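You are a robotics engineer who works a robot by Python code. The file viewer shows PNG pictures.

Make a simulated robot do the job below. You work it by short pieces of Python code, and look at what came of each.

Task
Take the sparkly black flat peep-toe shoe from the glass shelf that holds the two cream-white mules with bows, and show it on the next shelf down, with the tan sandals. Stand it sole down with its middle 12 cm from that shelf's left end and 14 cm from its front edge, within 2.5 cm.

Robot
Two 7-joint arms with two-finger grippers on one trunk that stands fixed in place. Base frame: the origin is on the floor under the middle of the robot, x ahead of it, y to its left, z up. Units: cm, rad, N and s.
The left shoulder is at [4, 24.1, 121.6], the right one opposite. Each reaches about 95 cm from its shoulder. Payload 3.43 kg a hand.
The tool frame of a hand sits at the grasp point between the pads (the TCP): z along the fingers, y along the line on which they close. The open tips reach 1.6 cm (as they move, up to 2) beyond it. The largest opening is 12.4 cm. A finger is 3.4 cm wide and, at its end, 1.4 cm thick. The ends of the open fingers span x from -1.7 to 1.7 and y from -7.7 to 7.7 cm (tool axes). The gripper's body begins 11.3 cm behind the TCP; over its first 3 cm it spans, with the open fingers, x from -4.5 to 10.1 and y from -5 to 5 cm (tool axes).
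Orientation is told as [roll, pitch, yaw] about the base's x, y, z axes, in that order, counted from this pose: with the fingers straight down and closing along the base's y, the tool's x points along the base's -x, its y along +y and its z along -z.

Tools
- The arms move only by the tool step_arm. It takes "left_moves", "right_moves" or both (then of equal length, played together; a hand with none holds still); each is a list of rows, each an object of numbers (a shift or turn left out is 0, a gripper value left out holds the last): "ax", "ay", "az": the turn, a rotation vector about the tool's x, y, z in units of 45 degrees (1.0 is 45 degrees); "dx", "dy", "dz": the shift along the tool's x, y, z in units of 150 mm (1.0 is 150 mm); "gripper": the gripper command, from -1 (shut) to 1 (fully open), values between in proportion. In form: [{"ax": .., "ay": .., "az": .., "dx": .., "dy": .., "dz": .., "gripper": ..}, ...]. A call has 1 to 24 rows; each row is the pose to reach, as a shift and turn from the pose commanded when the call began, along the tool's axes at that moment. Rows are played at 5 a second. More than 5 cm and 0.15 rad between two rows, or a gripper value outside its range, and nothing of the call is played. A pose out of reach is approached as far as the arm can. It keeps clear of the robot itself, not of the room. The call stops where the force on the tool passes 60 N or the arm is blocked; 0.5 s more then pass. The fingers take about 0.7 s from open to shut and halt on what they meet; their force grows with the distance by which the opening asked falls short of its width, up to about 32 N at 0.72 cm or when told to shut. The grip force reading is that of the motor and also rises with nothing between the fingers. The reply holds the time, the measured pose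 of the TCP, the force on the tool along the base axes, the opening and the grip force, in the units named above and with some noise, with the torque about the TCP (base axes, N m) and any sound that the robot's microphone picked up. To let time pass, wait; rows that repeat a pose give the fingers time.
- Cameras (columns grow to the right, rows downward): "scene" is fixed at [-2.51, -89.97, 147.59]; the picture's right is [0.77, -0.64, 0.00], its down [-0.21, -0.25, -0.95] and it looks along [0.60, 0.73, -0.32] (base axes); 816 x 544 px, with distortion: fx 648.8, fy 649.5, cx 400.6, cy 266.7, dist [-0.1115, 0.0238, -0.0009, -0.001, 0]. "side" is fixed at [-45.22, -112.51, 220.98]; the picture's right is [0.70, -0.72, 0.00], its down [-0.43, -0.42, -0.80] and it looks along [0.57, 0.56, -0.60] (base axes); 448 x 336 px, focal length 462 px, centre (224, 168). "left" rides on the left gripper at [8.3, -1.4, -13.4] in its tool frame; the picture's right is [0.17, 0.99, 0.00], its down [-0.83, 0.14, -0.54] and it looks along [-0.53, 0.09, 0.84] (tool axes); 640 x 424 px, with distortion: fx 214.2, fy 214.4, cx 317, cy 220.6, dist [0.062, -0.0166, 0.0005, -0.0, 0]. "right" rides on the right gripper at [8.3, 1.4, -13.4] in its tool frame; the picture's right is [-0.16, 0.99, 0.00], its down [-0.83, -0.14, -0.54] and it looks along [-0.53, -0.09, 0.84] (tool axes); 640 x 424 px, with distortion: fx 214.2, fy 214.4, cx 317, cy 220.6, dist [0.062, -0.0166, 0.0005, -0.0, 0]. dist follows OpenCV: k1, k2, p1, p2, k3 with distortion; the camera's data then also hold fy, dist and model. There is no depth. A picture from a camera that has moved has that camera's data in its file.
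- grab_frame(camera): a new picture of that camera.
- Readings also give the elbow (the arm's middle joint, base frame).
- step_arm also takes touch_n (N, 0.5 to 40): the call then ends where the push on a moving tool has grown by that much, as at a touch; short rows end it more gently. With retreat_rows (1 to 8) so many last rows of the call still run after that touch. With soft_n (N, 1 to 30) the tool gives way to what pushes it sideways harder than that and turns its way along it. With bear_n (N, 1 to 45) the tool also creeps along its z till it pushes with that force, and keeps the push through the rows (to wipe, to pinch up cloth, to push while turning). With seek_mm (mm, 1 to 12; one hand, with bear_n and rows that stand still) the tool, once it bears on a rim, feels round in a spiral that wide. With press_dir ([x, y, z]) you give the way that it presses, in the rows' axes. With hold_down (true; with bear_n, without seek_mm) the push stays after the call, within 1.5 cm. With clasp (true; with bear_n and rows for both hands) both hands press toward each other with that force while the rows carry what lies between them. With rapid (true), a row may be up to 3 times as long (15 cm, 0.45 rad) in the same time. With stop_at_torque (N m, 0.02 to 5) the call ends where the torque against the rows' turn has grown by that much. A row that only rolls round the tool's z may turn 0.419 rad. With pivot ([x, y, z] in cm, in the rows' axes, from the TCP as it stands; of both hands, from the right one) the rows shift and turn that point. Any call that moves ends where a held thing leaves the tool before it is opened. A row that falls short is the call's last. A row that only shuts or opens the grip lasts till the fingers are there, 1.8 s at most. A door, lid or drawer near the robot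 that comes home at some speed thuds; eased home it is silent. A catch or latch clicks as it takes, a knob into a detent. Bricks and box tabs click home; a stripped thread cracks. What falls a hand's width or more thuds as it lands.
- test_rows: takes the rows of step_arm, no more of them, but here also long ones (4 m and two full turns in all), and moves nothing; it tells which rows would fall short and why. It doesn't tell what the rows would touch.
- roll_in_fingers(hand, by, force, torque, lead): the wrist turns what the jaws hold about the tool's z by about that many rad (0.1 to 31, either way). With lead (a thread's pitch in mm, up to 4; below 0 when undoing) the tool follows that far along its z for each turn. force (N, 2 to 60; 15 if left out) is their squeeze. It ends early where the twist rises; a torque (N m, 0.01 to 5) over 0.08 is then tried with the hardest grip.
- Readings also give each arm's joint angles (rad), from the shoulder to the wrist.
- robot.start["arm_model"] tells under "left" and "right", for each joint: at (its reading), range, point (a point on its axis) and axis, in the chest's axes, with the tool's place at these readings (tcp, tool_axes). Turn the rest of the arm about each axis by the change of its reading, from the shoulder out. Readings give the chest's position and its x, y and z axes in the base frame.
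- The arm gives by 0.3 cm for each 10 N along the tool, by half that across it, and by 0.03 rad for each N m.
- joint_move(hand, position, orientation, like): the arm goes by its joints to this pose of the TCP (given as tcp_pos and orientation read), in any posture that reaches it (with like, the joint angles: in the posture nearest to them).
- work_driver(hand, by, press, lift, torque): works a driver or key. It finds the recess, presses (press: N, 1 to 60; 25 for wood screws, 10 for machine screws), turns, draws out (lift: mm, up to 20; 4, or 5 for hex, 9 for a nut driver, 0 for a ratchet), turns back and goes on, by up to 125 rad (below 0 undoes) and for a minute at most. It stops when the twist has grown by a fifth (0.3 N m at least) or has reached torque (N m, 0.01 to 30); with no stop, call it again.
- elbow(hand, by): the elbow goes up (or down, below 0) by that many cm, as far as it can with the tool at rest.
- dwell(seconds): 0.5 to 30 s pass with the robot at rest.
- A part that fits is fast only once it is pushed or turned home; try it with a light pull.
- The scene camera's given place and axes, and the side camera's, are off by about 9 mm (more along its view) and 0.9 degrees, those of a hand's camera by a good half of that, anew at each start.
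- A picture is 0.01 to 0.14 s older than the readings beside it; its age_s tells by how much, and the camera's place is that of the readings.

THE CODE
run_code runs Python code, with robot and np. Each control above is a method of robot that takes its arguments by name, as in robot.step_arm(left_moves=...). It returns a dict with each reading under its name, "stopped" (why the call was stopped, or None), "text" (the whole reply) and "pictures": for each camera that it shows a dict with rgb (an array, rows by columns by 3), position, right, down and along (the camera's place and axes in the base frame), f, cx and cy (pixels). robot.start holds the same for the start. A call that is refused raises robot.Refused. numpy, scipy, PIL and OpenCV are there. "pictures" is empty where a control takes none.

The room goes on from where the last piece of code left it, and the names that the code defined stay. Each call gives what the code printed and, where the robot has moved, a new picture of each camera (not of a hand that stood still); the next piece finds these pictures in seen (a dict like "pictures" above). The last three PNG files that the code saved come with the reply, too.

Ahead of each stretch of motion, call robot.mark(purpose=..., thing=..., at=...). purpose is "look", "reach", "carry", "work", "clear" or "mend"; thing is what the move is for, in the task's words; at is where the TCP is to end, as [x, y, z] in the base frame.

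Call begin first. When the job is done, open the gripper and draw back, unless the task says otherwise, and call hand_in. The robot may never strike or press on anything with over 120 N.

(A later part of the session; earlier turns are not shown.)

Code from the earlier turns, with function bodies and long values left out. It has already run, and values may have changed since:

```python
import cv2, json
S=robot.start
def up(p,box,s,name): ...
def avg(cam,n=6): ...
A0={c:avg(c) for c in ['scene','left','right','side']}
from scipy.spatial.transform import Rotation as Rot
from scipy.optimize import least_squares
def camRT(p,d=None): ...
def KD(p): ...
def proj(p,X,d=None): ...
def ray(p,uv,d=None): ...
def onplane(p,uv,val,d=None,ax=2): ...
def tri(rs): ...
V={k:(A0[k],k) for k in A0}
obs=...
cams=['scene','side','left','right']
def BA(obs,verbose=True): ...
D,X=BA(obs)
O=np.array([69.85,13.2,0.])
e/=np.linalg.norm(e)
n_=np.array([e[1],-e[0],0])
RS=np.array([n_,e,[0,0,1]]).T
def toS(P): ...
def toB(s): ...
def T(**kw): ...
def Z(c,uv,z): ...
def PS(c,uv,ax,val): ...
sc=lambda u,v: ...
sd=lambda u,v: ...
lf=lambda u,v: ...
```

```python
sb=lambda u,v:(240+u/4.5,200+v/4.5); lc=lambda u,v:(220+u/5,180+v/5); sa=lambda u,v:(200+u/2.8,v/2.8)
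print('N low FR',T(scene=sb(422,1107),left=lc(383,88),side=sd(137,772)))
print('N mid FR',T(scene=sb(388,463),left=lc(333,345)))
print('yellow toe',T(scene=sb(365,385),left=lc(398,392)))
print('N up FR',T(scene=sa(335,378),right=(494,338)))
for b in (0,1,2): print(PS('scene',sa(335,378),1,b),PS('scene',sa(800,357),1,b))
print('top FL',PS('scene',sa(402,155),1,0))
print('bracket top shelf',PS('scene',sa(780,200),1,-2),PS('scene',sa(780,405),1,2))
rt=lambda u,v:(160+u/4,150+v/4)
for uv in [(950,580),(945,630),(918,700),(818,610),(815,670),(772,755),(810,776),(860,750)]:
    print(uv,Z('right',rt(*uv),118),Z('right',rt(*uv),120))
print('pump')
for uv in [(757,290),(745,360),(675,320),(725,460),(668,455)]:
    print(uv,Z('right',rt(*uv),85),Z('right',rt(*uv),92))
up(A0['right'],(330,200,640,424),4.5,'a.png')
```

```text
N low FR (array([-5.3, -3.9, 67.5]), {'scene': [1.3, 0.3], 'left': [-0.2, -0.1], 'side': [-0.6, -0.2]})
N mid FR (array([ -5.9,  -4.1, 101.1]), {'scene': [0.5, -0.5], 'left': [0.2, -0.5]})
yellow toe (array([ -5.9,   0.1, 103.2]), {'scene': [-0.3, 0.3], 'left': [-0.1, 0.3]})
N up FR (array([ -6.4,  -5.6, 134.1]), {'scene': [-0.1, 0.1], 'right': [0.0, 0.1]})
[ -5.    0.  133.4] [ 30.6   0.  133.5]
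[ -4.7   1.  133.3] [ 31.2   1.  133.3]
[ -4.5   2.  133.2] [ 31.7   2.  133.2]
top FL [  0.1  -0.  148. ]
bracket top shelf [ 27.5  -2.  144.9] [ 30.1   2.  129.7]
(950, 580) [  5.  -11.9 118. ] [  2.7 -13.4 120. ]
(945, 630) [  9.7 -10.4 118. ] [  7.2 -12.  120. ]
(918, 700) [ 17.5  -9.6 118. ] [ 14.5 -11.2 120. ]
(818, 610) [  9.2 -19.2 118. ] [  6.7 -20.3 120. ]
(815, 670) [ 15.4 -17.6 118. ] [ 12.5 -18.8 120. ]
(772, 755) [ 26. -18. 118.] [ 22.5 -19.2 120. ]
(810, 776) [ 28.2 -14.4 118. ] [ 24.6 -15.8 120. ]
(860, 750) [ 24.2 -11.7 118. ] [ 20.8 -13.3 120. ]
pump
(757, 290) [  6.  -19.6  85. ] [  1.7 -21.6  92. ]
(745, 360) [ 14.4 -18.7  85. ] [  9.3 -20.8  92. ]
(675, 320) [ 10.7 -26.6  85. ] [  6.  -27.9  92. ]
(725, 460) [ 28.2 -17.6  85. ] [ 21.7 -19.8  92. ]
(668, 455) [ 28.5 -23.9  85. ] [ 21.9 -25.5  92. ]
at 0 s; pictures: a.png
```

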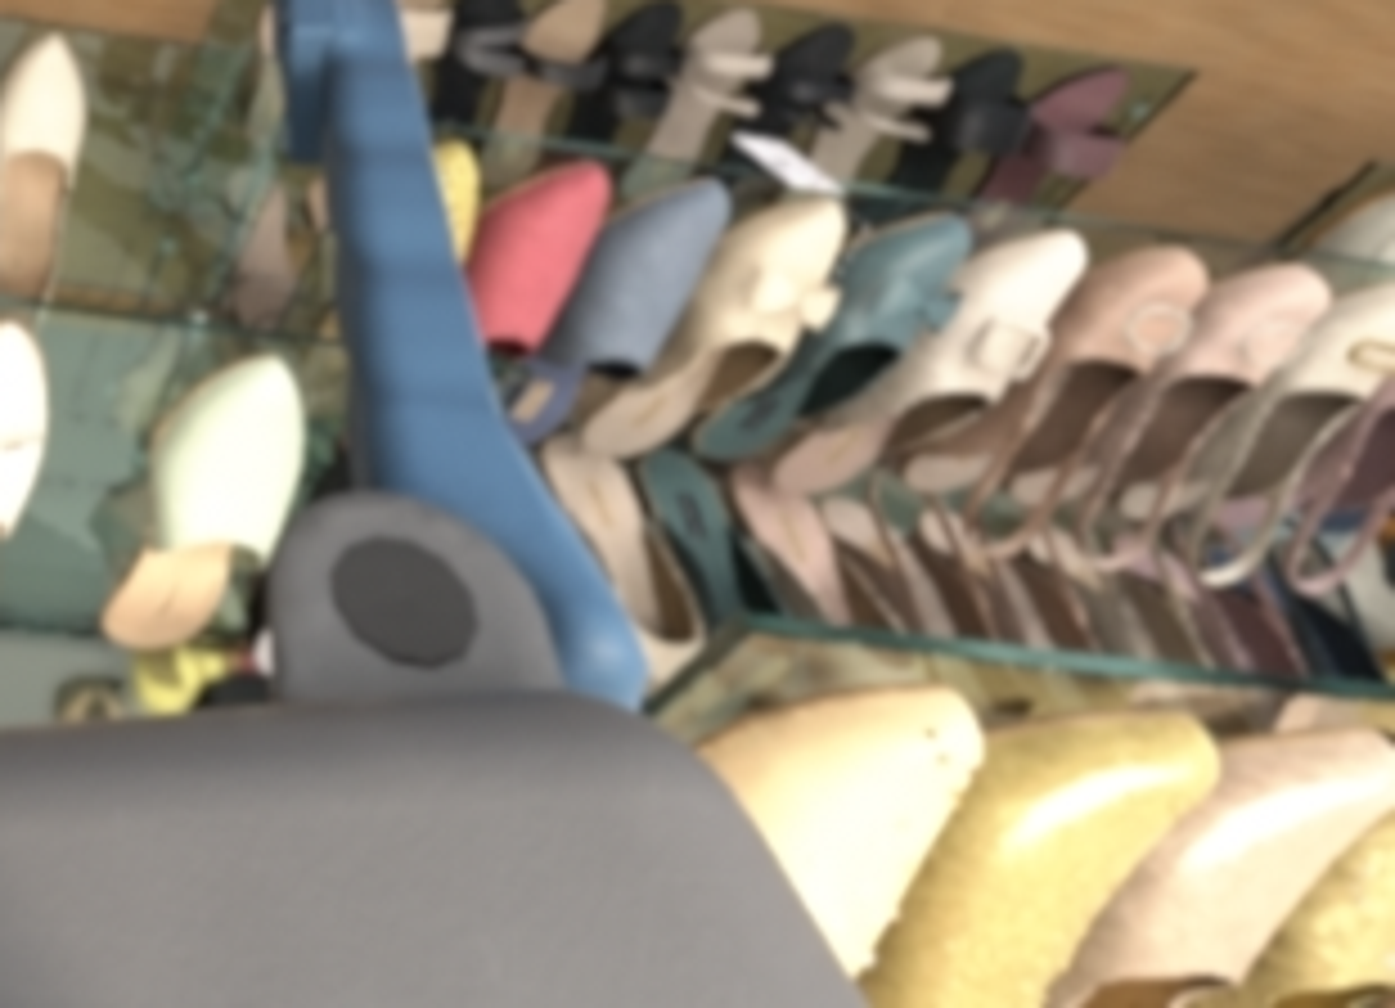

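```python
up(A0['left'],(120,160,520,424),3.5,'a.png')
up(A0['right'],(120,160,520,424),3.5,'b.png')
up(A0['side'],(70,30,190,150),9,'c.png')
R0=np.diag([-1.,1,-1])
def Rof(o): return Rot.from_euler('xyz',o).as_matrix()@R0
YAW=np.degrees(np.arctan2(n_[1],n_[0]))
def pose(a,b,z,down,yaw):  # shelf coords, pitch below level, yaw from shelf normal
    return toB([a,b,z]),Rof([0,-np.radians(90-down),np.radians(YAW+yaw)])
cur=[np.array(S['left_tcp_pos']),Rof(S['left_orientation'])]
def mkrows(ps,grips=None,base=None):
    p0,Q0=base or cur; rows=[]
    for i,(p,Q) in enumerate(ps):
        d=Q0.T@(p-p0)/15; r=Rot.from_matrix(Q0.T@Q).as_rotvec()/(np.pi/4)
        row=dict(zip(['dx','dy','dz','ax','ay','az'],map(float,np.r_[d,r])))
        if grips is not None: row['gripper']=float(grips[i])
        rows.append(row)
    return rows
print(toS(cur[0]))
W=[(-27,-7,133,68,8),(-16,-4,129,42,-3),(-4,-4,123,18,-6),(10.5,-5.5,119.3,18,-6),(10,-5.5,121,18,-6),(-10,-3.5,121,18,-6),(-19,-5,121,18,-6),(-20,-9,112,18,-6),(-19,-11,100,18,-3),(-12,-12,90,18,0),(10,-12,88,18,0),(10,-12,86,18,0),(-10,-12,92,18,0)]
print(robot.test_rows(left_moves=mkrows([pose(*w) for w in W]))['text'])
```

```text
[-37.79064128 -10.9980649  135.18      ]
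left hand would fall short: row 7, 8, 9, 10, 11, 12, 13 (row 7: joint 4 at its end (1 is at the shoulder); short by 1.8 cm and 0.0 rad; another posture of the arm reaches the last pose)
at 0 s; pictures: scene, side, a.png, b.png, c.png
```

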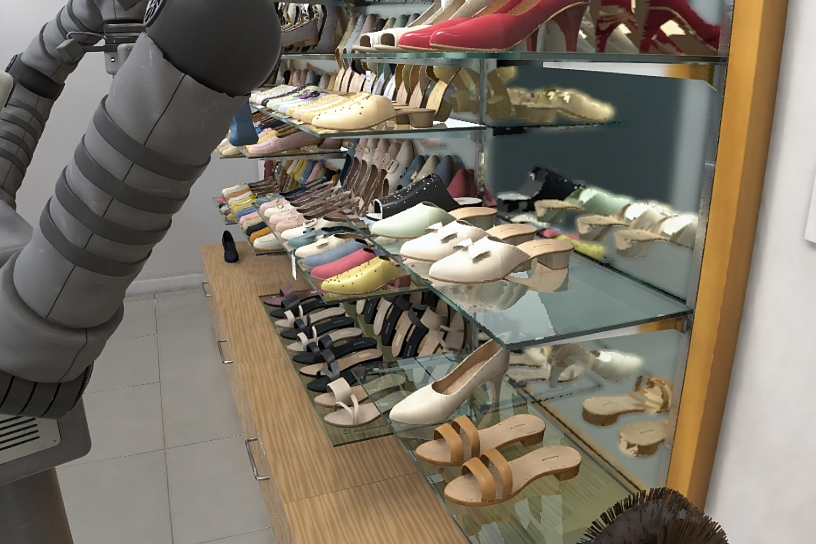

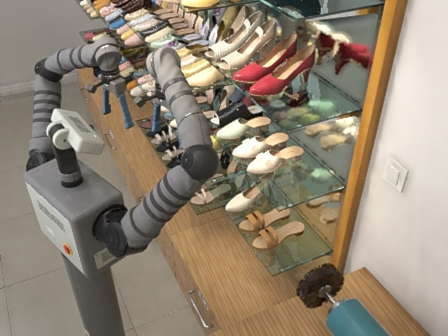

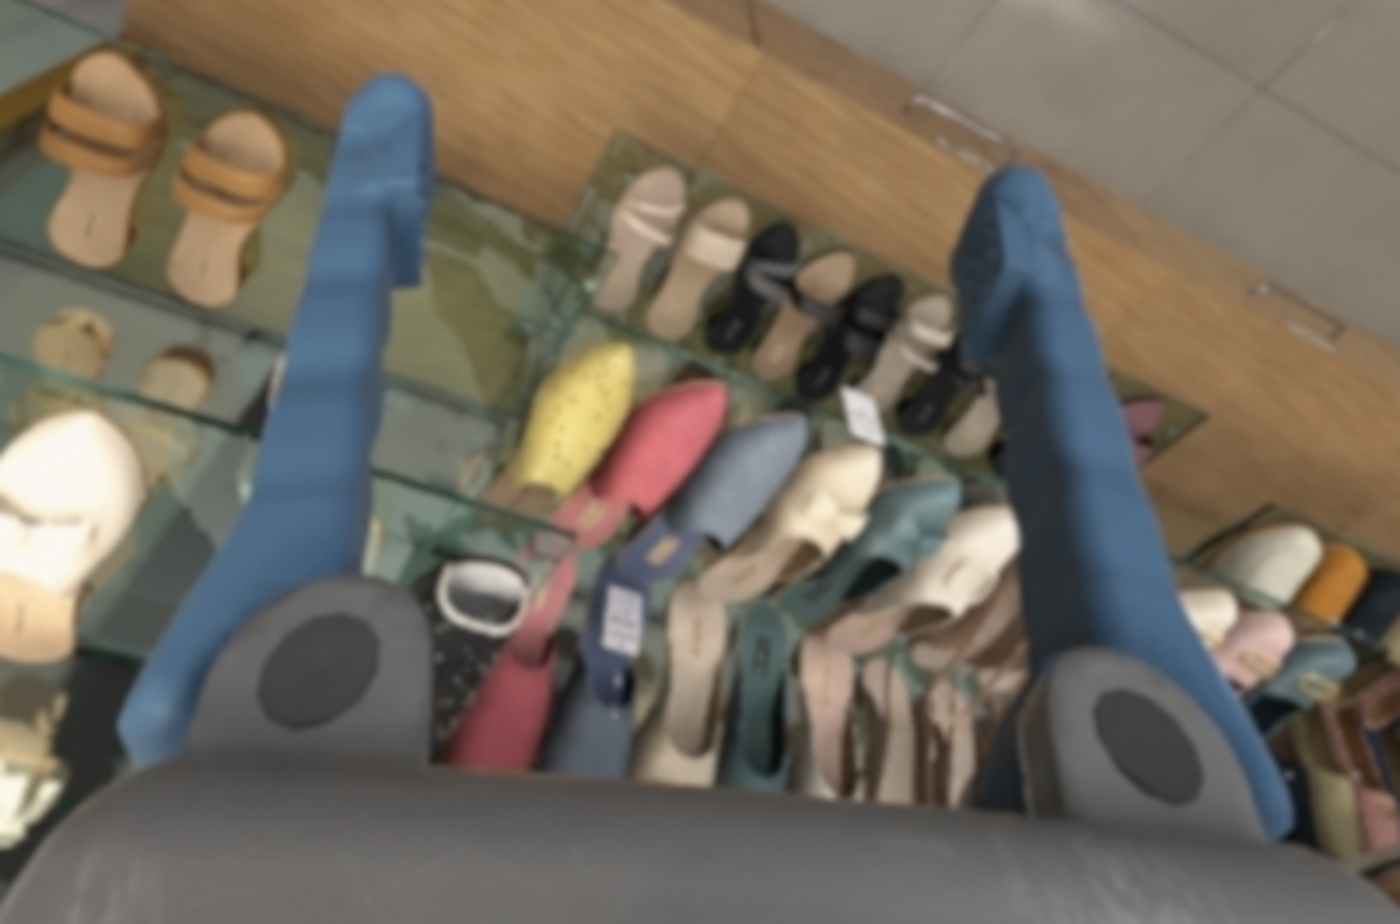

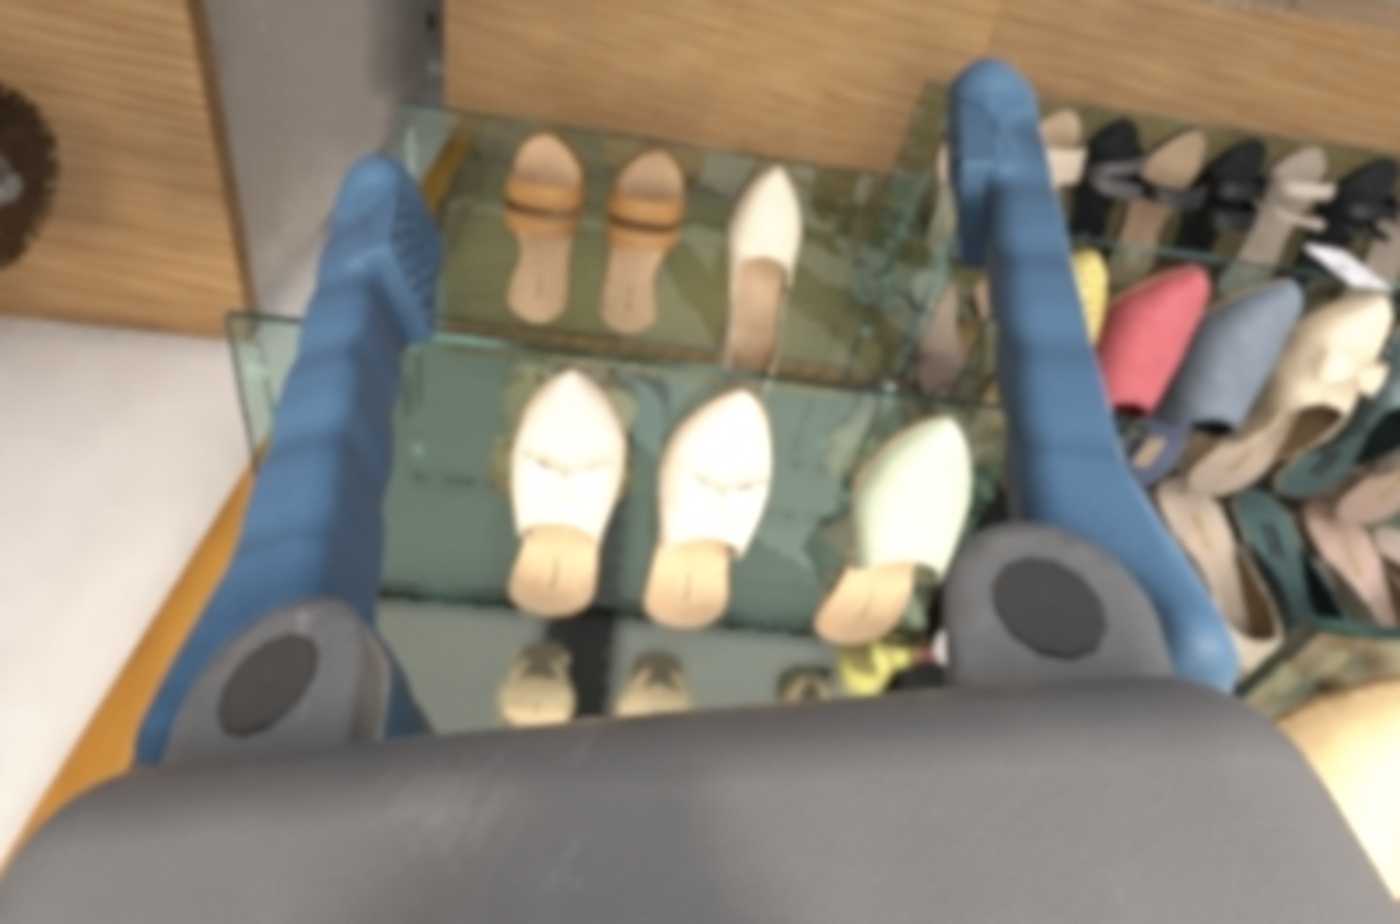

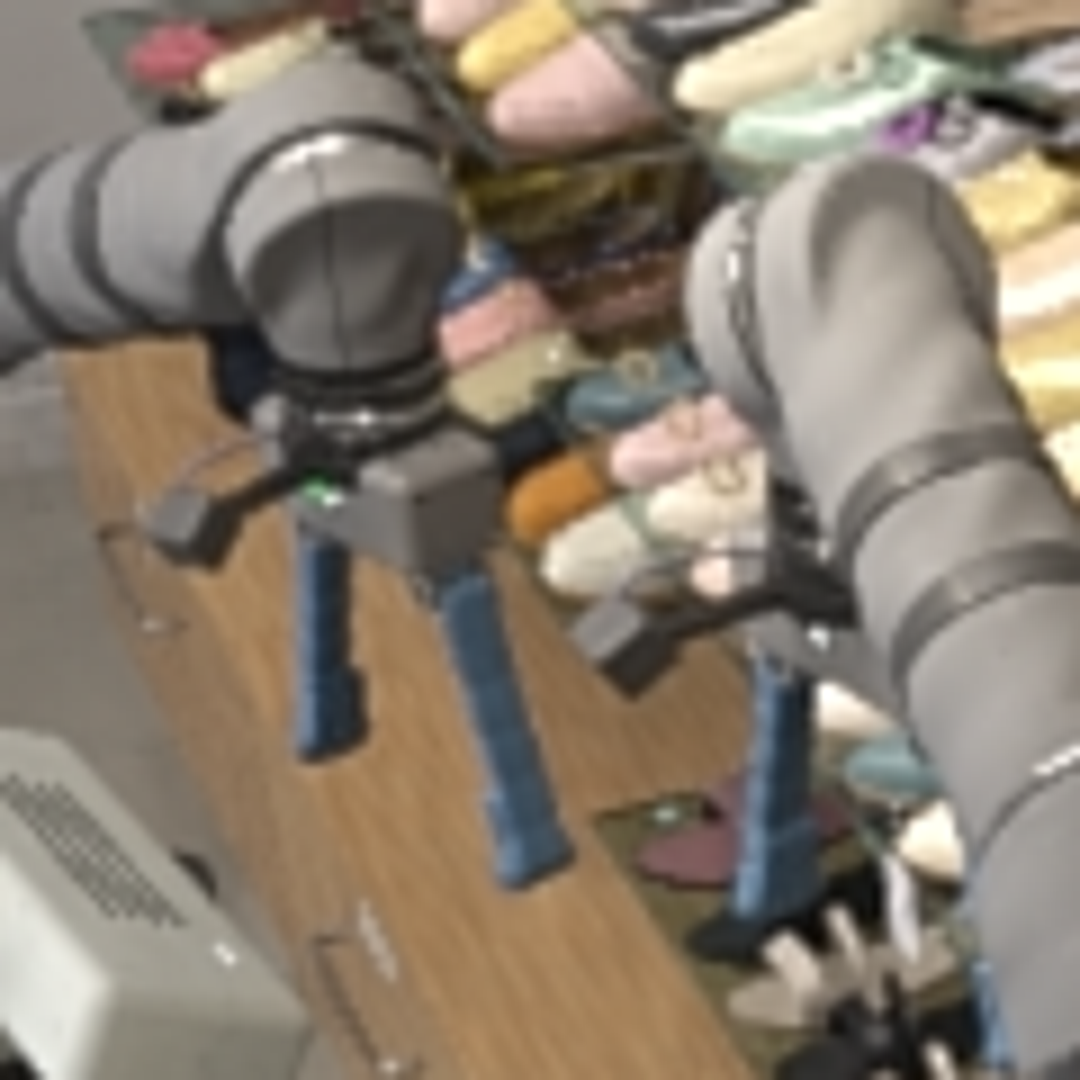

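```python
from scipy.interpolate import PchipInterpolator
SH=np.array([4,24.1,121.6])
def wd(w):
    p,Q=pose(*w); return np.linalg.norm(p-24.5*Q[:,2]-SH)
W=[(-27,-7,133,68,8),(-15,-4,130,42,-3),(-4,-4,123,18,-6),(10.5,-5.5,119.3,18,-6),(10,-5.5,121,18,-6),(-8,-3.5,121,18,-6),(-14,-3,121,18,-14),(-18.5,-4.5,120.5,18,-23),(-19,-5.5,112,18,-25),(-18.5,-7,103,18,-20),(-17,-10,94,18,-8),(-12,-12,89,18,0),(10,-12,88,18,0),(10,-12,86,18,0),(-10,-12,92,18,0)]
print([round(wd(w),1) for w in W])
print(robot.test_rows(left_moves=mkrows([pose(*w) for w in W]))['text'])
def path(ws,n,ease=True):
    ws=np.array(ws,float); d=np.diff(ws,axis=0)
    L=np.r_[0,np.cumsum(np.sqrt((d[:,:3]**2).sum(1)+((d[:,3:]*0.5)**2).sum(1)))]
    f=PchipInterpolator(L/L[-1],ws); t=np.arange(1,n+1)/n
    if ease:
        v=np.minimum(1,np.minimum(np.arange(1,n+1),np.arange(n,0,-1))/3.); t=np.cumsum(v)/v.sum()
    return f(t)
def show(r):
    print(r['text']); print('TCP shelf',toS(r['left_tcp_pos']).round(2))
def go(ws,n,g=None,**kw):
    global cur,curw
    pw=path([curw]+list(ws),n); ps=[pose(*w) for w in pw]
    if g is not None and np.isscalar(g): g=[g]*n
    r=robot.step_arm(left_moves=mkrows(ps,g),**kw)
    if r['stopped'] is None: cur=list(ps[-1]); curw=tuple(pw[-1])
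    else:
        cur=[np.array(r['left_tcp_pos']),Rof(r['left_orientation'])]; curw=tuple(toS(cur[0]))+tuple(pw[-1][3:])
    show(r); return r
curw=tuple(toS(cur[0]))+(90,-YAW)
print(path([curw,(-15,-4,130,42,-3)],11).round(1))
```

```text
[np.float64(45.4), np.float64(41.8), np.float64(40.8), np.float64(54.0), np.float64(53.7), np.float64(36.7), np.float64(33.0), np.float64(30.9), np.float64(30.0), np.float64(30.2), np.float64(32.9), np.float64(39.5), np.float64(58.7), np.float64(59.6), np.float64(39.3)]
left hand would fall short: row 11, 12, 13, 14, 15 (row 11: joint 5, 7 at its end (1 is at the shoulder); short by 8.2 cm and 0.175 rad; another posture of the arm reaches the last pose)
[[-36.9 -10.7 135.   88.2  18. ]
 [-35.3 -10.2 134.6  84.7  16.3]
 [-32.7  -9.4 134.   79.3  13.9]
 [-30.2  -8.7 133.5  74.   11.5]
 [-27.7  -7.9 132.9  68.7   9.1]
 [-25.1  -7.1 132.3  63.3   6.7]
 [-22.6  -6.3 131.7  58.    4.3]
 [-20.1  -5.6 131.2  52.7   1.8]
 [-17.5  -4.8 130.6  47.3  -0.6]
 [-15.8  -4.3 130.2  43.8  -2.2]
 [-15.   -4.  130.   42.   -3. ]]
at 0 s; pictures: scene, side
```

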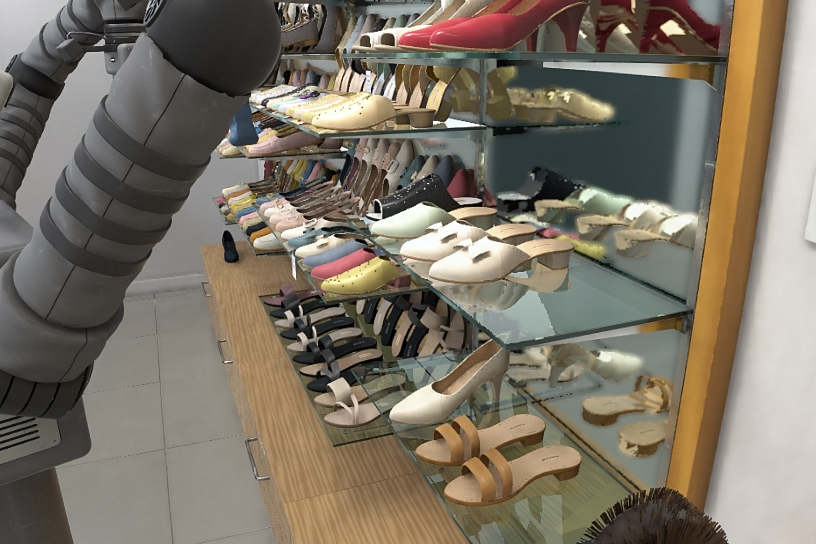

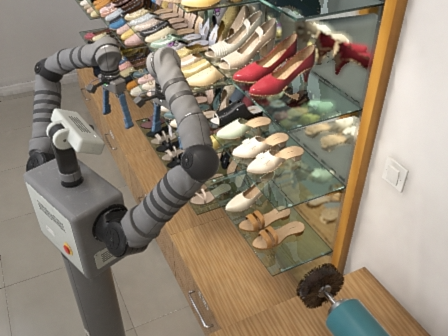

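```python
M=S['arm_model']['left']; q0=np.array(M['at']); PT=np.array(M['point']); AX=np.array(M['axis']); AX/=np.linalg.norm(AX,axis=1)[:,None]; RG=np.array(M['range']); CH=np.array([0,0,121.55])
TA=np.array(M['tool_axes']).T
def rod(a,t):
    K=np.array([[0,-a[2],a[1]],[a[2],0,-a[0]],[-a[1],a[0],0]]); return np.eye(3)+np.sin(t)*K+(1-np.cos(t))*K@K
def fk(q):
    R=np.eye(3); t=np.zeros(3); pts=[]; axs=[]
    for i in range(7):
        pts.append(R@PT[i]+t+CH); axs.append(R@AX[i])
        Ri=rod(AX[i],q[i]-q0[i]); t=t+R@(PT[i]-Ri@PT[i]); R=R@Ri
    return R@np.array(M['tcp'])+t+CH,R@TA,np.array(pts),np.array(axs)
def swivel(pts):
    u=pts[5]-pts[1]; u/=np.linalg.norm(u); l=np.cross([0,0,1],u); l/=np.linalg.norm(l); up_=np.cross(u,l)
    v=pts[3]-pts[1]; return np.arctan2(v@up_,v@l)
def ik(p,Q,sw,q):
    def f(q):
        P,R,pts,_=fk(q); return np.r_[(P-p)/30,Rot.from_matrix(R@Q.T).as_rotvec(),swivel(pts)-sw]
    s=least_squares(f,q,method='lm'); return s.x,np.abs(s.fun).max()
print(np.degrees(swivel(fk(q0)[2])))
for sw in (40,20,0,-20,-45,-70):
    print('swivel',sw); q=q0.copy(); s0=swivel(fk(q0)[2]); prev=np.array(curw)
    for i,w in enumerate(W):
        for t in (0.25,0.5,0.75,1):
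            k=min(1,(i+t)/3); q,err=ik(*pose(*(prev+(np.array(w)-prev)*t)),s0+(np.radians(sw)-s0)*k,q)
        prev=np.array(w)
        if i in(1,2,3,5,7,9,10,11,13): print('  ',i+1,q.round(2),round(err,3),'LIM' if ((q<RG[:,0])|(q>RG[:,1])).any() else '')
```

```text
12.85535822411004
swivel 40
   2 [ 2.75  0.74 -2.25  2.05 -1.61  0.96 -2.55] 0.0 
   3 [ 2.49  0.63 -2.45  2.08 -2.94  0.62 -1.31] 0.0 LIM
   4 [ 2.15  0.39 -2.3   1.57 -2.85  0.46 -1.36] 0.0 
   6 [ 2.54  0.69 -2.53  2.22 -3.07  0.69 -1.24] 0.0 LIM
   8 [ 2.89  0.83 -2.93  2.41 -3.84  0.35 -0.53] 0.0 LIM
   10 [ 2.18  0.85 -2.74  2.44 -3.98  0.92 -1.08] 0.0 LIM
   11 [ 1.77  0.57 -2.58  2.35 -4.03  1.52 -1.33] 0.0 LIM
   12 [ 1.64  0.33 -2.53  2.13 -3.92  1.7  -1.3 ] 0.0 LIM
   14 [ 1.51  0.11 -2.39  1.29 -3.56  0.95 -1.  ] 0.0 LIM
swivel 20
   2 [ 2.52  0.84 -1.95  2.05 -1.82  1.21 -2.59] 0.0 
   3 [ 2.19  0.81 -2.06  2.08 -2.74  0.79 -1.84] 0.0 
   4 [ 1.93  0.52 -1.95  1.57 -2.68  0.61 -1.9 ] 0.0 
   6 [ 2.24  0.9  -2.13  2.22 -2.84  0.83 -1.78] 0.0 
   8 [ 2.69  1.12 -2.6   2.41 -2.72  0.33 -1.76] 0.0 LIM
   10 [ 1.85  1.11 -2.32  2.44 -3.66  0.73 -1.49] 0.0 LIM
   11 [ 1.5   0.81 -2.25  2.35 -3.96  1.34 -1.58] 0.0 LIM
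   12 [ 1.42  0.54 -2.24  2.13 -3.95  1.58 -1.55] 0.0 LIM
   14 [ 1.35  0.23 -2.08  1.29 -3.6   0.9  -1.28] 0.0 LIM
swivel 0
   2 [ 2.23  0.88 -1.6   2.05 -2.02  1.46 -2.67] 0.0 
   3 [ 1.77  0.88 -1.54  2.08 -2.71  1.02 -2.26] 0.0 
   4 [ 1.66  0.56 -1.55  1.57 -2.67  0.8  -2.31] 0.0 
   6 [ 1.75  0.98 -1.55  2.22 -2.77  1.05 -2.22] 0.0 
   8 [ 1.94  1.31 -1.74  2.41 -2.29  0.61 -2.47] 0.0 
   10 [ 1.1   1.21 -1.46  2.44 -3.24  0.68 -2.07] 0.0 LIM
   11 [ 1.07  0.94 -1.75  2.35 -3.84  1.18 -1.88] 0.0 LIM
   12 [ 1.11  0.68 -1.87  2.13 -3.95  1.43 -1.8 ] 0.0 LIM
   14 [ 1.16  0.3  -1.74  1.29 -3.63  0.84 -1.58] 0.0 LIM
swivel -20
   2 [ 1.94  0.85 -1.24  2.05 -2.23  1.73 -2.8 ] 0.0 
   3 [ 1.35  0.8  -1.03  2.08 -2.78  1.27 -2.63] 0.0 
   4 [ 1.39  0.51 -1.16  1.57 -2.75  0.99 -2.66] 0.0 
   6 [ 1.27  0.89 -0.98  2.22 -2.82  1.29 -2.6 ] 0.0 
   8 [ 1.    1.18 -0.68  2.41 -2.27  0.96 -2.83] 0.0 
   10 [ 0.44  1.06 -0.7   2.44 -2.9   0.79 -2.66] 0.0 LIM
   11 [ 0.56  0.9  -1.17  2.35 -3.67  1.06 -2.23] 0.0 LIM
   12 [ 0.73  0.7  -1.43  2.13 -3.91  1.27 -2.07] 0.0 LIM
   14 [ 0.95  0.3  -1.39  1.29 -3.62  0.77 -1.89] 0.0 LIM
swivel -45
   2 [ 1.65  0.73 -0.86  2.05 -2.55  2.09 -3.03] 0.0 LIM
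   3 [ 1.02  0.54 -0.57  2.08 -2.97  1.58 -3.07] 0.0 LIM
   4 [ 1.13  0.33 -0.72  1.57 -2.92  1.21 -3.05] 0.0 LIM
   6 [ 0.92  0.61 -0.52  2.22 -2.98  1.61 -3.06] 0.0 LIM
   8 [ 0.69  0.83 -0.21  2.41 -2.43  1.42 -3.2 ] 0.0 LIM
   10 [ 0.15  0.71 -0.28  2.44 -2.74  1.07 -3.24] 0.0 LIM
   11 [ 0.13  0.66 -0.66  2.35 -3.43  0.98 -2.74] 0.0 LIM
   12 [ 0.31  0.56 -0.94  2.13 -3.79  1.09 -2.44] 0.0 LIM
   14 [ 0.71  0.2  -0.97  1.29 -3.57  0.68 -2.32] 0.0 LIM
swivel -70
   2 [ 1.45  0.55 -0.58  2.05 -2.99  2.52 -3.41] 0.0 LIM
   3 [ 0.87  0.22 -0.26  2.08 -3.25  1.86 -3.53] 0.0 LIM
   4 [ 0.98  0.08 -0.37  1.57 -3.14  1.39 -3.44] 0.0 LIM
   6 [ 0.77  0.26 -0.23  2.22 -3.24  1.91 -3.53] 0.0 LIM
   8 [ 0.64  0.44  0.01  2.41 -2.71  1.92 -3.61] 0.0 LIM
   10 [ 0.07  0.32 -0.05  2.44 -2.78  1.42 -3.72] 0.0 LIM
   11 [-0.08  0.33 -0.35  2.35 -3.21  1.03 -3.31] 0.0 LIM
   12 [ 0.04  0.3  -0.58  2.13 -3.61  0.95 -2.9 ] 0.0 LIM
   14 [ 0.53  0.02 -0.6   1.29 -3.46  0.61 -2.81] 0.0 LIM
at 0 s; pictures: none, as the robot has not moved
```

```python
wrap=lambda q:(q+np.pi)%(2*np.pi)-np.pi
def other(w,sw):
    p,Q=pose(*w)
    for j5 in (0,1,-1,2):
        q,err=ik(p,Q,np.radians(sw),np.array([2,0.8,-1.6,2,j5,-1.2,1.]))
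        if err<1e-6 and wrap(q)[5]<0: return wrap(q)
for sw in (20,0,-20,-45,-70):
    print('swivel',sw); q=other(W[1],sw); prev=np.array(W[1])
    for i,w in enumerate(W):
        if i==0: continue
        for t in (0.25,0.5,0.75,1):
            q,err=ik(*pose(*(prev+(np.array(w)-prev)*t)),np.radians(sw),q)
        prev=np.array(w)
        if i in(1,2,3,5,7,8,9,10,11,13): print('  ',i+1,q.round(2),round(err,3),'LIM' if ((q<RG[:,0])|(q>RG[:,1])).any() else '', fk(q)[2][3].round(0), (fk(q)[3][5]@RS).round(2))
for w in (W[1],(-15,-4,128,30,-5)):
  for sw in (0,-20):
    q1=other(w,sw); print(w,sw,q1.round(2))
    for t in np.linspace(0,1,9):
        P,R,pts,_=fk(q0+(q1-q0)*t); print('   ',toS(P).round(1),'z',(R[:,2]@RS).round(2),'x',(R[:,0]@RS).round(2))
print(toS(S['right_tcp_pos']))
```

```text
swivel 20
   2 [ 2.57  0.83 -2.01  2.05  1.99 -1.16  1.2 ] 0.0  [ 20.  49. 143.] [-0.93 -0.27 -0.26]
   3 [ 2.19  0.81 -2.06  2.08  0.82 -0.79  1.71] 0.0  [ 27.  49. 136.] [-0.72  0.2  -0.66]
   4 [ 1.93  0.52 -1.95  1.57  0.78 -0.61  1.55] 0.0  [ 36.  40. 132.] [-0.74  0.06 -0.67]
   6 [ 2.24  0.9  -2.13  2.22  0.73 -0.83  1.8 ] 0.0  [ 25.  51. 136.] [-0.71  0.27 -0.65]
   8 [ 2.69  1.12 -2.6   2.41  0.58 -0.33  1.54] 0.0 LIM [ 14.  56. 136.] [-0.69  0.27 -0.67]
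   9 [ 2.36  1.17 -2.54  2.44  0.07 -0.4   1.85] 0.0  [ 17.  57. 131.] [-0.56  0.52 -0.64]
   10 [ 1.85  1.11 -2.32  2.44 -0.14 -0.73  2.03] 0.0  [ 22.  56. 125.] [-0.54  0.6  -0.58]
   11 [ 1.5   0.81 -2.25  2.35 -0.06 -1.34  2.32] 0.0  [ 31.  49. 118.] [-0.58  0.68 -0.45]
   12 [ 1.42  0.54 -2.24  2.13  0.12 -1.58  2.52] 0.0  [ 36.  41. 115.] [-0.63  0.7  -0.32]
   14 [ 1.35  0.23 -2.08  1.29  0.01 -0.9   2.33] 0.0  [ 39.  30. 112.] [-0.67  0.6  -0.44]
swivel 0
   2 [ 2.14  0.88 -1.48  2.05  1.96 -1.55  1.34] 0.0  [ 26.  50. 136.] [-0.95 -0.15 -0.29]
   3 [ 1.77  0.88 -1.54  2.08  0.98 -1.02  1.43] 0.0  [ 29.  50. 127.] [-0.75 -0.05 -0.66]
   4 [ 1.66  0.56 -1.55  1.57  0.89 -0.8   1.25] 0.0  [ 37.  41. 124.] [-0.75 -0.2  -0.63]
   6 [ 1.75  0.98 -1.55  2.22  0.93 -1.05  1.49] 0.0  [ 27.  53. 126.] [-0.75  0.01 -0.67]
   8 [ 1.94  1.31 -1.74  2.41  1.16 -0.61  0.98] 0.0  [ 16.  59. 126.] [-0.83 -0.17 -0.53]
   9 [ 1.45  1.32 -1.52  2.44  0.8  -0.54  1.04] 0.0  [ 16.  59. 120.] [-0.82 -0.1  -0.56]
   10 [ 1.1   1.21 -1.46  2.44  0.25 -0.68  1.42] 0.0  [ 18.  57. 115.] [-0.74  0.13 -0.66]
   11 [ 1.07  0.94 -1.75  2.35 -0.05 -1.18  1.91] 0.0  [ 25.  52. 109.] [-0.68  0.39 -0.62]
   12 [ 1.11  0.68 -1.87  2.13  0.01 -1.43  2.15] 0.0  [ 31.  45. 107.] [-0.7   0.48 -0.53]
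   14 [ 1.16  0.3  -1.74  1.29 -0.05 -0.84  2.  ] 0.0  [ 37.  32. 107.] [-0.72  0.36 -0.59]
swivel -20
   2 [ 1.74  0.78 -0.98  2.05  2.   -1.96  1.49] 0.0  [ 31.  48. 128.] [-0.95 -0.02 -0.31]
   3 [ 1.35  0.8  -1.03  2.08  1.07 -1.27  1.22] 0.0  [ 31.  48. 117.] [-0.75 -0.22 -0.62]
   4 [ 1.39  0.51 -1.15  1.57  0.92 -0.99  1.01] 0.0  [ 37.  39. 117.] [-0.75 -0.38 -0.54]
   6 [ 1.27  0.89 -0.98  2.22  1.05 -1.29  1.27] 0.0  [ 29.  51. 116.] [-0.75 -0.18 -0.63]
   8 [ 1.    1.18 -0.68  2.41  1.37 -0.96  0.81] 0.0  [ 18.  57. 115.] [-0.85 -0.29 -0.44]
   9 [ 0.61  1.15 -0.56  2.44  1.15 -0.83  0.69] 0.0  [ 16.  57. 110.] [-0.87 -0.33 -0.37]
   10 [ 0.44  1.06 -0.7   2.44  0.65 -0.79  0.9 ] 0.0  [ 15.  55. 105.] [-0.83 -0.27 -0.49]
   11 [ 0.56  0.9  -1.17  2.35  0.03 -1.06  1.48] 0.0  [ 18.  51. 101.] [-0.75  0.03 -0.67]
   12 [ 0.73  0.7  -1.43  2.13 -0.06 -1.27  1.78] 0.0  [ 24.  45. 100.] [-0.74  0.18 -0.65]
   14 [ 0.95  0.3  -1.39  1.29 -0.08 -0.77  1.65] 0.0  [ 33.  32. 101.] [-0.74  0.07 -0.67]
swivel -45
   2 [ 1.43  0.52 -0.54  2.05  2.18 -2.6   1.78] 0.0  [ 37.  41. 120.] [-0.93  0.23 -0.3 ]
   3 [ 1.02  0.54 -0.57  2.08  1.11 -1.58  1.01] 0.0  [ 33.  42. 107.] [-0.75 -0.38 -0.54]
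   4 [ 1.13  0.33 -0.72  1.57  0.88 -1.21  0.75] 0.0  [ 37.  34. 109.] [-0.72 -0.56 -0.41]
   6 [ 0.92  0.61 -0.52  2.22  1.12 -1.61  1.05] 0.0  [ 30.  44. 105.] [-0.75 -0.36 -0.56]
   8 [ 0.69  0.83 -0.21  2.41  1.53 -1.42  0.75] 0.0  [ 22.  51. 104.] [-0.85 -0.32 -0.41]
   9 [ 0.37  0.78 -0.17  2.44  1.37 -1.25  0.52] 0.0  [16. 49. 98.] [-0.87 -0.42 -0.26]
   10 [ 0.15  0.71 -0.28  2.44  0.98 -1.07  0.48] 0.0  [11. 47. 94.] [-0.83 -0.52 -0.22]
   11 [ 0.13  0.66 -0.66  2.35  0.23 -0.98  0.92] 0.0  [10. 45. 92.] [-0.75 -0.42 -0.5 ]
   12 [ 0.31  0.56 -0.94  2.13 -0.07 -1.09  1.28] 0.0  [16. 42. 91.] [-0.73 -0.25 -0.64]
   14 [ 0.71  0.2  -0.97  1.29 -0.08 -0.68  1.17] 0.0  [29. 29. 95.] [-0.72 -0.34 -0.6 ]
swivel -70
Traceback (most recent call last):
  File "code9", line 13, in <module>
    q,err=ik(*pose(*(prev+(np.array(w)-prev)*t)),np.radians(sw),q)
          ~~^^^^^^^^^^^^^^^^^^^^^^^^^^^^^^^^^^^^^^^^^^^^^^^^^^^^^^
  File "code8", line 18, in ik
    s=least_squares(f,q,method='lm'); return s.x,np.abs(s.fun).max()
ValueError: Initial guess is outside of provided bounds
at 0 s; pictures: none, as the robot has not moved
```

```python
for w in (W[1],(-15,-4,128,30,-5),(-13,-3.5,127,24,-6)):
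  for sw in (25,10):
    q1=other(w,sw); print(w,sw,q1.round(2))
    p0=fk(q0)[0]; p1=fk(q1)[0]
    for t in np.linspace(0,1,9):
        P,R,pts,_=fk(q0+(q1-q0)*t); k=np.clip((P-p0)@(p1-p0)/((p1-p0)@(p1-p0)),0,1)
        print('   ',toS(P).round(1),'z',(R[:,2]@RS).round(2),'x',(R[:,0]@RS).round(2),'dev',np.linalg.norm(P-p0-k*(p1-p0)).round(1))
print(toS(S['right_tcp_pos']))
```

```text
(-15, -4, 130, 42, -3) 25 [ 2.66  0.79 -2.13  2.05  2.01 -1.07  1.16]
    [-37.8 -11.  135.2] z [ 0. -0. -1.] x [-0.95 -0.32 -0.  ] dev 0.0
    [-37.8 -17.1 134.6] z [-0.04 -0.27 -0.96] x [-0.85 -0.49  0.17] dev 6.1
    [-38.  -24.5 137.2] z [-0.08 -0.61 -0.79] x [-0.6  -0.6   0.53] dev 13.7
    [-36.1 -30.3 143.3] z [-0.03 -0.88 -0.48] x [-0.11 -0.47  0.88] dev 21.0
    [-30.4 -31.7 150.2] z [ 0.17 -0.98 -0.13] x [ 0.48 -0.03  0.88] dev 26.6
    [-21.7 -27.8 153.6] z [ 0.5  -0.86  0.08] x [0.79 0.5  0.36] dev 28.9
    [-13.7 -19.8 150.4] z [ 0.81 -0.58  0.02] x [ 0.55  0.74 -0.39] dev 24.7
    [-10.8 -10.9 141.2] z [ 0.92 -0.27 -0.28] x [-0.1   0.54 -0.84] dev 13.8
    [-15.  -4. 130.] z [ 0.74 -0.04 -0.67] x [-0.67  0.04 -0.74] dev 0.0
(-15, -4, 130, 42, -3) 10 [ 2.36  0.87 -1.75  2.05  1.97 -1.35  1.27]
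    [-37.8 -11.  135.2] z [ 0. -0. -1.] x [-0.95 -0.32 -0.  ] dev 0.0
    [-37.2 -17.5 134.9] z [-0.01 -0.31 -0.95] x [-0.87 -0.47  0.16] dev 6.6
    [-37.2 -25.3 138.5] z [-0.04 -0.67 -0.74] x [-0.64 -0.55  0.54] dev 14.7
    [-35.4 -30.6 146. ] z [ 0.   -0.93 -0.37] x [-0.16 -0.36  0.92] dev 22.5
    [-29.7 -30.8 153.9] z [ 0.21 -0.98  0.02] x [0.43 0.11 0.9 ] dev 28.4
    [-21.  -25.7 157.1] z [ 0.54 -0.81  0.22] x [0.75 0.58 0.32] dev 30.5
    [-13.1 -17.7 152.5] z [ 0.84 -0.52  0.11] x [ 0.51  0.73 -0.46] dev 25.5
    [-10.5  -9.9 141.9] z [ 0.94 -0.24 -0.26] x [-0.12  0.47 -0.87] dev 14.0
    [-15.  -4. 130.] z [ 0.74 -0.04 -0.67] x [-0.67  0.04 -0.74] dev 0.0
(-15, -4, 128, 30, -5) 25 [ 2.69  0.88 -2.25  2.24  1.52 -0.83  1.38]
    [-37.8 -11.  135.2] z [ 0. -0. -1.] x [-0.95 -0.32 -0.  ] dev 0.0
    [-37.5 -15.7 133.5] z [-0.02 -0.22 -0.97] x [-0.83 -0.54  0.14] dev 5.0
    [-37.6 -21.9 134. ] z [-0.05 -0.51 -0.86] x [-0.54 -0.71  0.45] dev 11.0
    [-36.3 -27.5 137.4] z [-0.02 -0.78 -0.62] x [-0.05 -0.62  0.78] dev 16.7
    [-32.3 -30.1 142.1] z [ 0.13 -0.94 -0.33] x [ 0.54 -0.22  0.82] dev 21.0
    [-25.4 -28.3 145.4] z [ 0.4  -0.91 -0.09] x [0.86 0.34 0.38] dev 23.3
    [-18.  -22.  144.3] z [ 0.71 -0.71 -0.04] x [ 0.66  0.68 -0.32] dev 21.0
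    [-13.6 -13.  137.9] z [ 0.9  -0.39 -0.2 ] x [ 0.06  0.55 -0.83] dev 12.8
    [-15.  -4. 128.] z [ 0.86 -0.08 -0.5 ] x [-0.5   0.04 -0.87] dev 0.0
(-15, -4, 128, 30, -5) 10 [ 2.35  0.98 -1.85  2.24  1.57 -1.11  1.37]
    [-37.8 -11.  135.2] z [ 0. -0. -1.] x [-0.95 -0.32 -0.  ] dev 0.0
    [-37.1 -16.2 133.9] z [-0.   -0.27 -0.96] x [-0.85 -0.51  0.14] dev 5.5
    [-37.1 -23.  135.4] z [-0.03 -0.59 -0.8 ] x [-0.6  -0.63  0.49] dev 12.0
    [-35.9 -28.4 140.4] z [-0.   -0.87 -0.5 ] x [-0.14 -0.5   0.86] dev 18.3
    [-31.8 -30.  146.7] z [ 0.16 -0.98 -0.15] x [ 0.45 -0.06  0.89] dev 23.0
    [-24.6 -26.8 150.2] z [ 0.44 -0.89  0.1 ] x [0.8  0.44 0.4 ] dev 25.2
    [-17.1 -19.8 147.9] z [ 0.75 -0.65  0.11] x [ 0.64  0.68 -0.36] dev 22.4
    [-13.  -11.5 139.4] z [ 0.93 -0.35 -0.13] x [ 0.06  0.5  -0.86] dev 13.4
    [-15.  -4. 128.] z [ 0.86 -0.08 -0.5 ] x [-0.5   0.04 -0.87] dev 0.0
(-13, -3.5, 127, 24, -6) 25 [ 2.62  0.89 -2.29  2.26  1.2  -0.75  1.54]
    [-37.8 -11.  135.2] z [ 0. -0. -1.] x [-0.95 -0.32 -0.  ] dev 0.0
    [-36.8 -15.  133.1] z [-0.01 -0.2  -0.98] x [-0.81 -0.58  0.12] dev 4.6
    [-36.2 -20.5 132.6] z [-0.02 -0.47 -0.88] x [-0.5  -0.76  0.41] dev 9.9
    [-34.7 -25.6 134.7] z [ 0.01 -0.73 -0.69] x [ 0.   -0.69  0.73] dev 15.0
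    [-31.  -28.5 138.3] z [ 0.14 -0.9  -0.42] x [ 0.57 -0.28  0.77] dev 19.0
    [-24.8 -27.3 141.1] z [ 0.38 -0.91 -0.19] x [0.88 0.29 0.37] dev 20.9
    [-17.9 -21.8 140.6] z [ 0.67 -0.74 -0.09] x [ 0.69  0.66 -0.3 ] dev 19.0
    [-13.  -13.2 135.6] z [ 0.88 -0.44 -0.17] x [ 0.11  0.55 -0.83] dev 11.8
    [-13.   -3.5 127. ] z [ 0.91 -0.1  -0.41] x [-0.4   0.04 -0.91] dev 0.0
(-13, -3.5, 127, 24, -6) 10 [ 2.29  1.   -1.88  2.26  1.32 -1.    1.43]
    [-37.8 -11.  135.2] z [ 0. -0. -1.] x [-0.95 -0.32 -0.  ] dev 0.0
    [-36.6 -15.6 133.4] z [ 0.   -0.25 -0.97] x [-0.84 -0.53  0.13] dev 5.1
    [-36.1 -21.7 134.1] z [-0.02 -0.56 -0.83] x [-0.58 -0.67  0.46] dev 10.9
    [-34.8 -27.  137.9] z [ 0.01 -0.83 -0.56] x [-0.11 -0.56  0.82] dev 16.5
    [-30.9 -28.9 143.1] z [ 0.15 -0.96 -0.23] x [ 0.46 -0.13  0.88] dev 20.8
    [-24.3 -26.4 146.6] z [ 0.41 -0.91  0.03] x [0.82 0.39 0.43] dev 22.9
    [-17. -20. 145.] z [ 0.71 -0.69  0.09] x [ 0.68  0.66 -0.31] dev 20.7
    [-12.3 -11.6 137.8] z [ 0.92 -0.39 -0.08] x [ 0.14  0.51 -0.85] dev 12.6
    [-13.   -3.5 127. ] z [ 0.91 -0.1  -0.41] x [-0.4   0.04 -0.91] dev 0.0
[-28.04059606 -38.39805428 140.46      ]
at 0 s; pictures: none, as the robot has not moved
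```

```python
def pose(a,b,z,down,yaw,roll=0):
    return toB([a,b,z]),Rof([0,-np.radians(90-down),np.radians(YAW+yaw)])@Rot.from_euler('z',roll,degrees=True).as_matrix()
curw=tuple(toS(cur[0]))+(90,-YAW,0)
def follow(q,ws,sw,n=6):
    s0=swivel(fk(q)[2]); out=[]
    for i in range(len(ws)-1):
        for t in np.arange(1,n+1)/n:
            q,err=ik(*pose(*(np.array(ws[i])*(1-t)+np.array(ws[i+1])*t)),s0+(np.radians(sw)-s0)*min(1,i+t),q)
        out.append(q)
    return out
def sweep(qa,qb,pr=False):
    p0=fk(qa)[0]; p1=fk(qb)[0]; dev=[];L=0;A=0;pp=p0;Rp=fk(qa)[1]
    for t in np.linspace(0,1,9):
        P,R,pts,_=fk(qa+(qb-qa)*t); k=np.clip((P-p0)@(p1-p0)/((p1-p0)@(p1-p0)),0,1); dev.append(np.linalg.norm(P-p0-k*(p1-p0)))
        L+=np.linalg.norm(P-pp); pp=P; A+=Rot.from_matrix(Rp.T@R).magnitude(); Rp=R
        if pr: print('   ',toS(P).round(1),'z',(R[:,2]@RS).round(2),'x',(R[:,0]@RS).round(2),'dev',round(dev[-1],1))
    return max(dev),L,A
P2=(-13,-3.5,124,14,-8,-180)
for sw in (25,10,-10):
    res=[]
    q2=other(P2,sw)
    for dn in (45,35,25,15):
      for yw in (-10,-20,-30,-40):
        for abz in [(-24,-7,130),(-21,-5,128)]:
            P1=abz+(dn,yw,-70)
            q1=follow(q0,[curw,P1],sw)[-1]
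            d,L,A=sweep(q1,q2); A0_=Rot.from_matrix(cur[1].T@pose(*P1)[1]).magnitude()
            res.append((L+np.linalg.norm(pose(*P1)[0]-cur[0]),d,A+A0_,P1,q1.round(2)))
    res.sort(key=lambda r:r[0]); print('sw',sw,q2.round(2))
    for r in res[:6]: print('  ',np.round(r[:3],1),r[3],r[4])
up(A0['scene'],(290,100,510,170),7,'a.png')
```

```text
sw 25 [ 2.53  0.94 -2.39  2.37  0.57 -0.75 -1.16]
   [28.4  0.6  3.5] (-24, -7, 130, 15, -40, -70) [ 3.17  1.   -2.94  2.32  0.33  0.33 -3.48]
   [28.4  0.5  3.5] (-21, -5, 128, 15, -40, -70) [ 3.01  1.02 -2.86  2.24  0.32  0.35 -3.56]
   [31.3  4.2  3.3] (-24, -7, 130, 25, -40, -70) [ 3.14  0.96 -2.81  2.25 -0.27  0.47 -2.87]
   [31.8  3.9  3.3] (-21, -5, 128, 25, -40, -70) [ 2.99  0.97 -2.76  2.17 -0.28  0.46 -2.95]
   [34.7  5.9  3.3] (-24, -7, 130, 25, -30, -70) [ 3.2   0.96 -2.78  2.35 -0.81  0.32 -2.14]
   [35.3  6.6  3.2] (-24, -7, 130, 35, -40, -70) [ 3.07  0.92 -2.65  2.16 -0.59  0.69 -2.61]
sw 10 [ 2.17  1.08 -1.96  2.37  0.8  -0.89 -1.47]
   [35.6  6.6  3.4] (-24, -7, 130, 15, -40, -70) [ 3.    1.21 -2.65  2.32 -0.6   0.35 -2.6 ]
   [36.5  6.4  3.4] (-21, -5, 128, 15, -40, -70) [ 2.78  1.22 -2.53  2.24 -0.58  0.36 -2.72]
   [40.9  8.8  3.4] (-24, -7, 130, 25, -40, -70) [ 2.92  1.16 -2.49  2.25 -0.86  0.59 -2.4 ]
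   [42.3  8.9  3.4] (-21, -5, 128, 25, -40, -70) [ 2.75  1.16 -2.4   2.17 -0.87  0.58 -2.48]
   [43.7  8.6  3.5] (-24, -7, 130, 15, -30, -70) [ 3.05  1.21 -2.64  2.43 -1.54  0.3  -1.55]
   [45.   8.9  3.5] (-21, -5, 128, 15, -30, -70) [ 2.85  1.22 -2.54  2.35 -1.53  0.27 -1.65]
sw -10 [ 1.51  1.08 -1.2   2.37  1.01 -1.13 -1.75]
   [52.7 12.3  3.7] (-24, -7, 130, 15, -40, -70) [ 1.97  1.38 -1.49  2.32 -1.3   0.64 -2.13]
   [54.1 12.9  3.7] (-21, -5, 128, 15, -40, -70) [ 1.75  1.35 -1.35  2.24 -1.28  0.64 -2.25]
   [57.6 14.1  3.6] (-24, -7, 130, 25, -40, -70) [ 2.1   1.29 -1.52  2.25 -1.34  0.89 -2.14]
   [59.4 14.9  3.6] (-21, -5, 128, 25, -40, -70) [ 1.93  1.27 -1.44  2.17 -1.36  0.89 -2.23]
   [60.  13.6  3.9] (-24, -7, 130, 15, -30, -70) [ 2.    1.38 -1.46  2.43 -1.76  0.69 -1.62]
   [61.2 14.5  3.8] (-21, -5, 128, 15, -30, -70) [ 1.77  1.35 -1.33  2.35 -1.77  0.66 -1.72]
at 0 s; pictures: a.png
```

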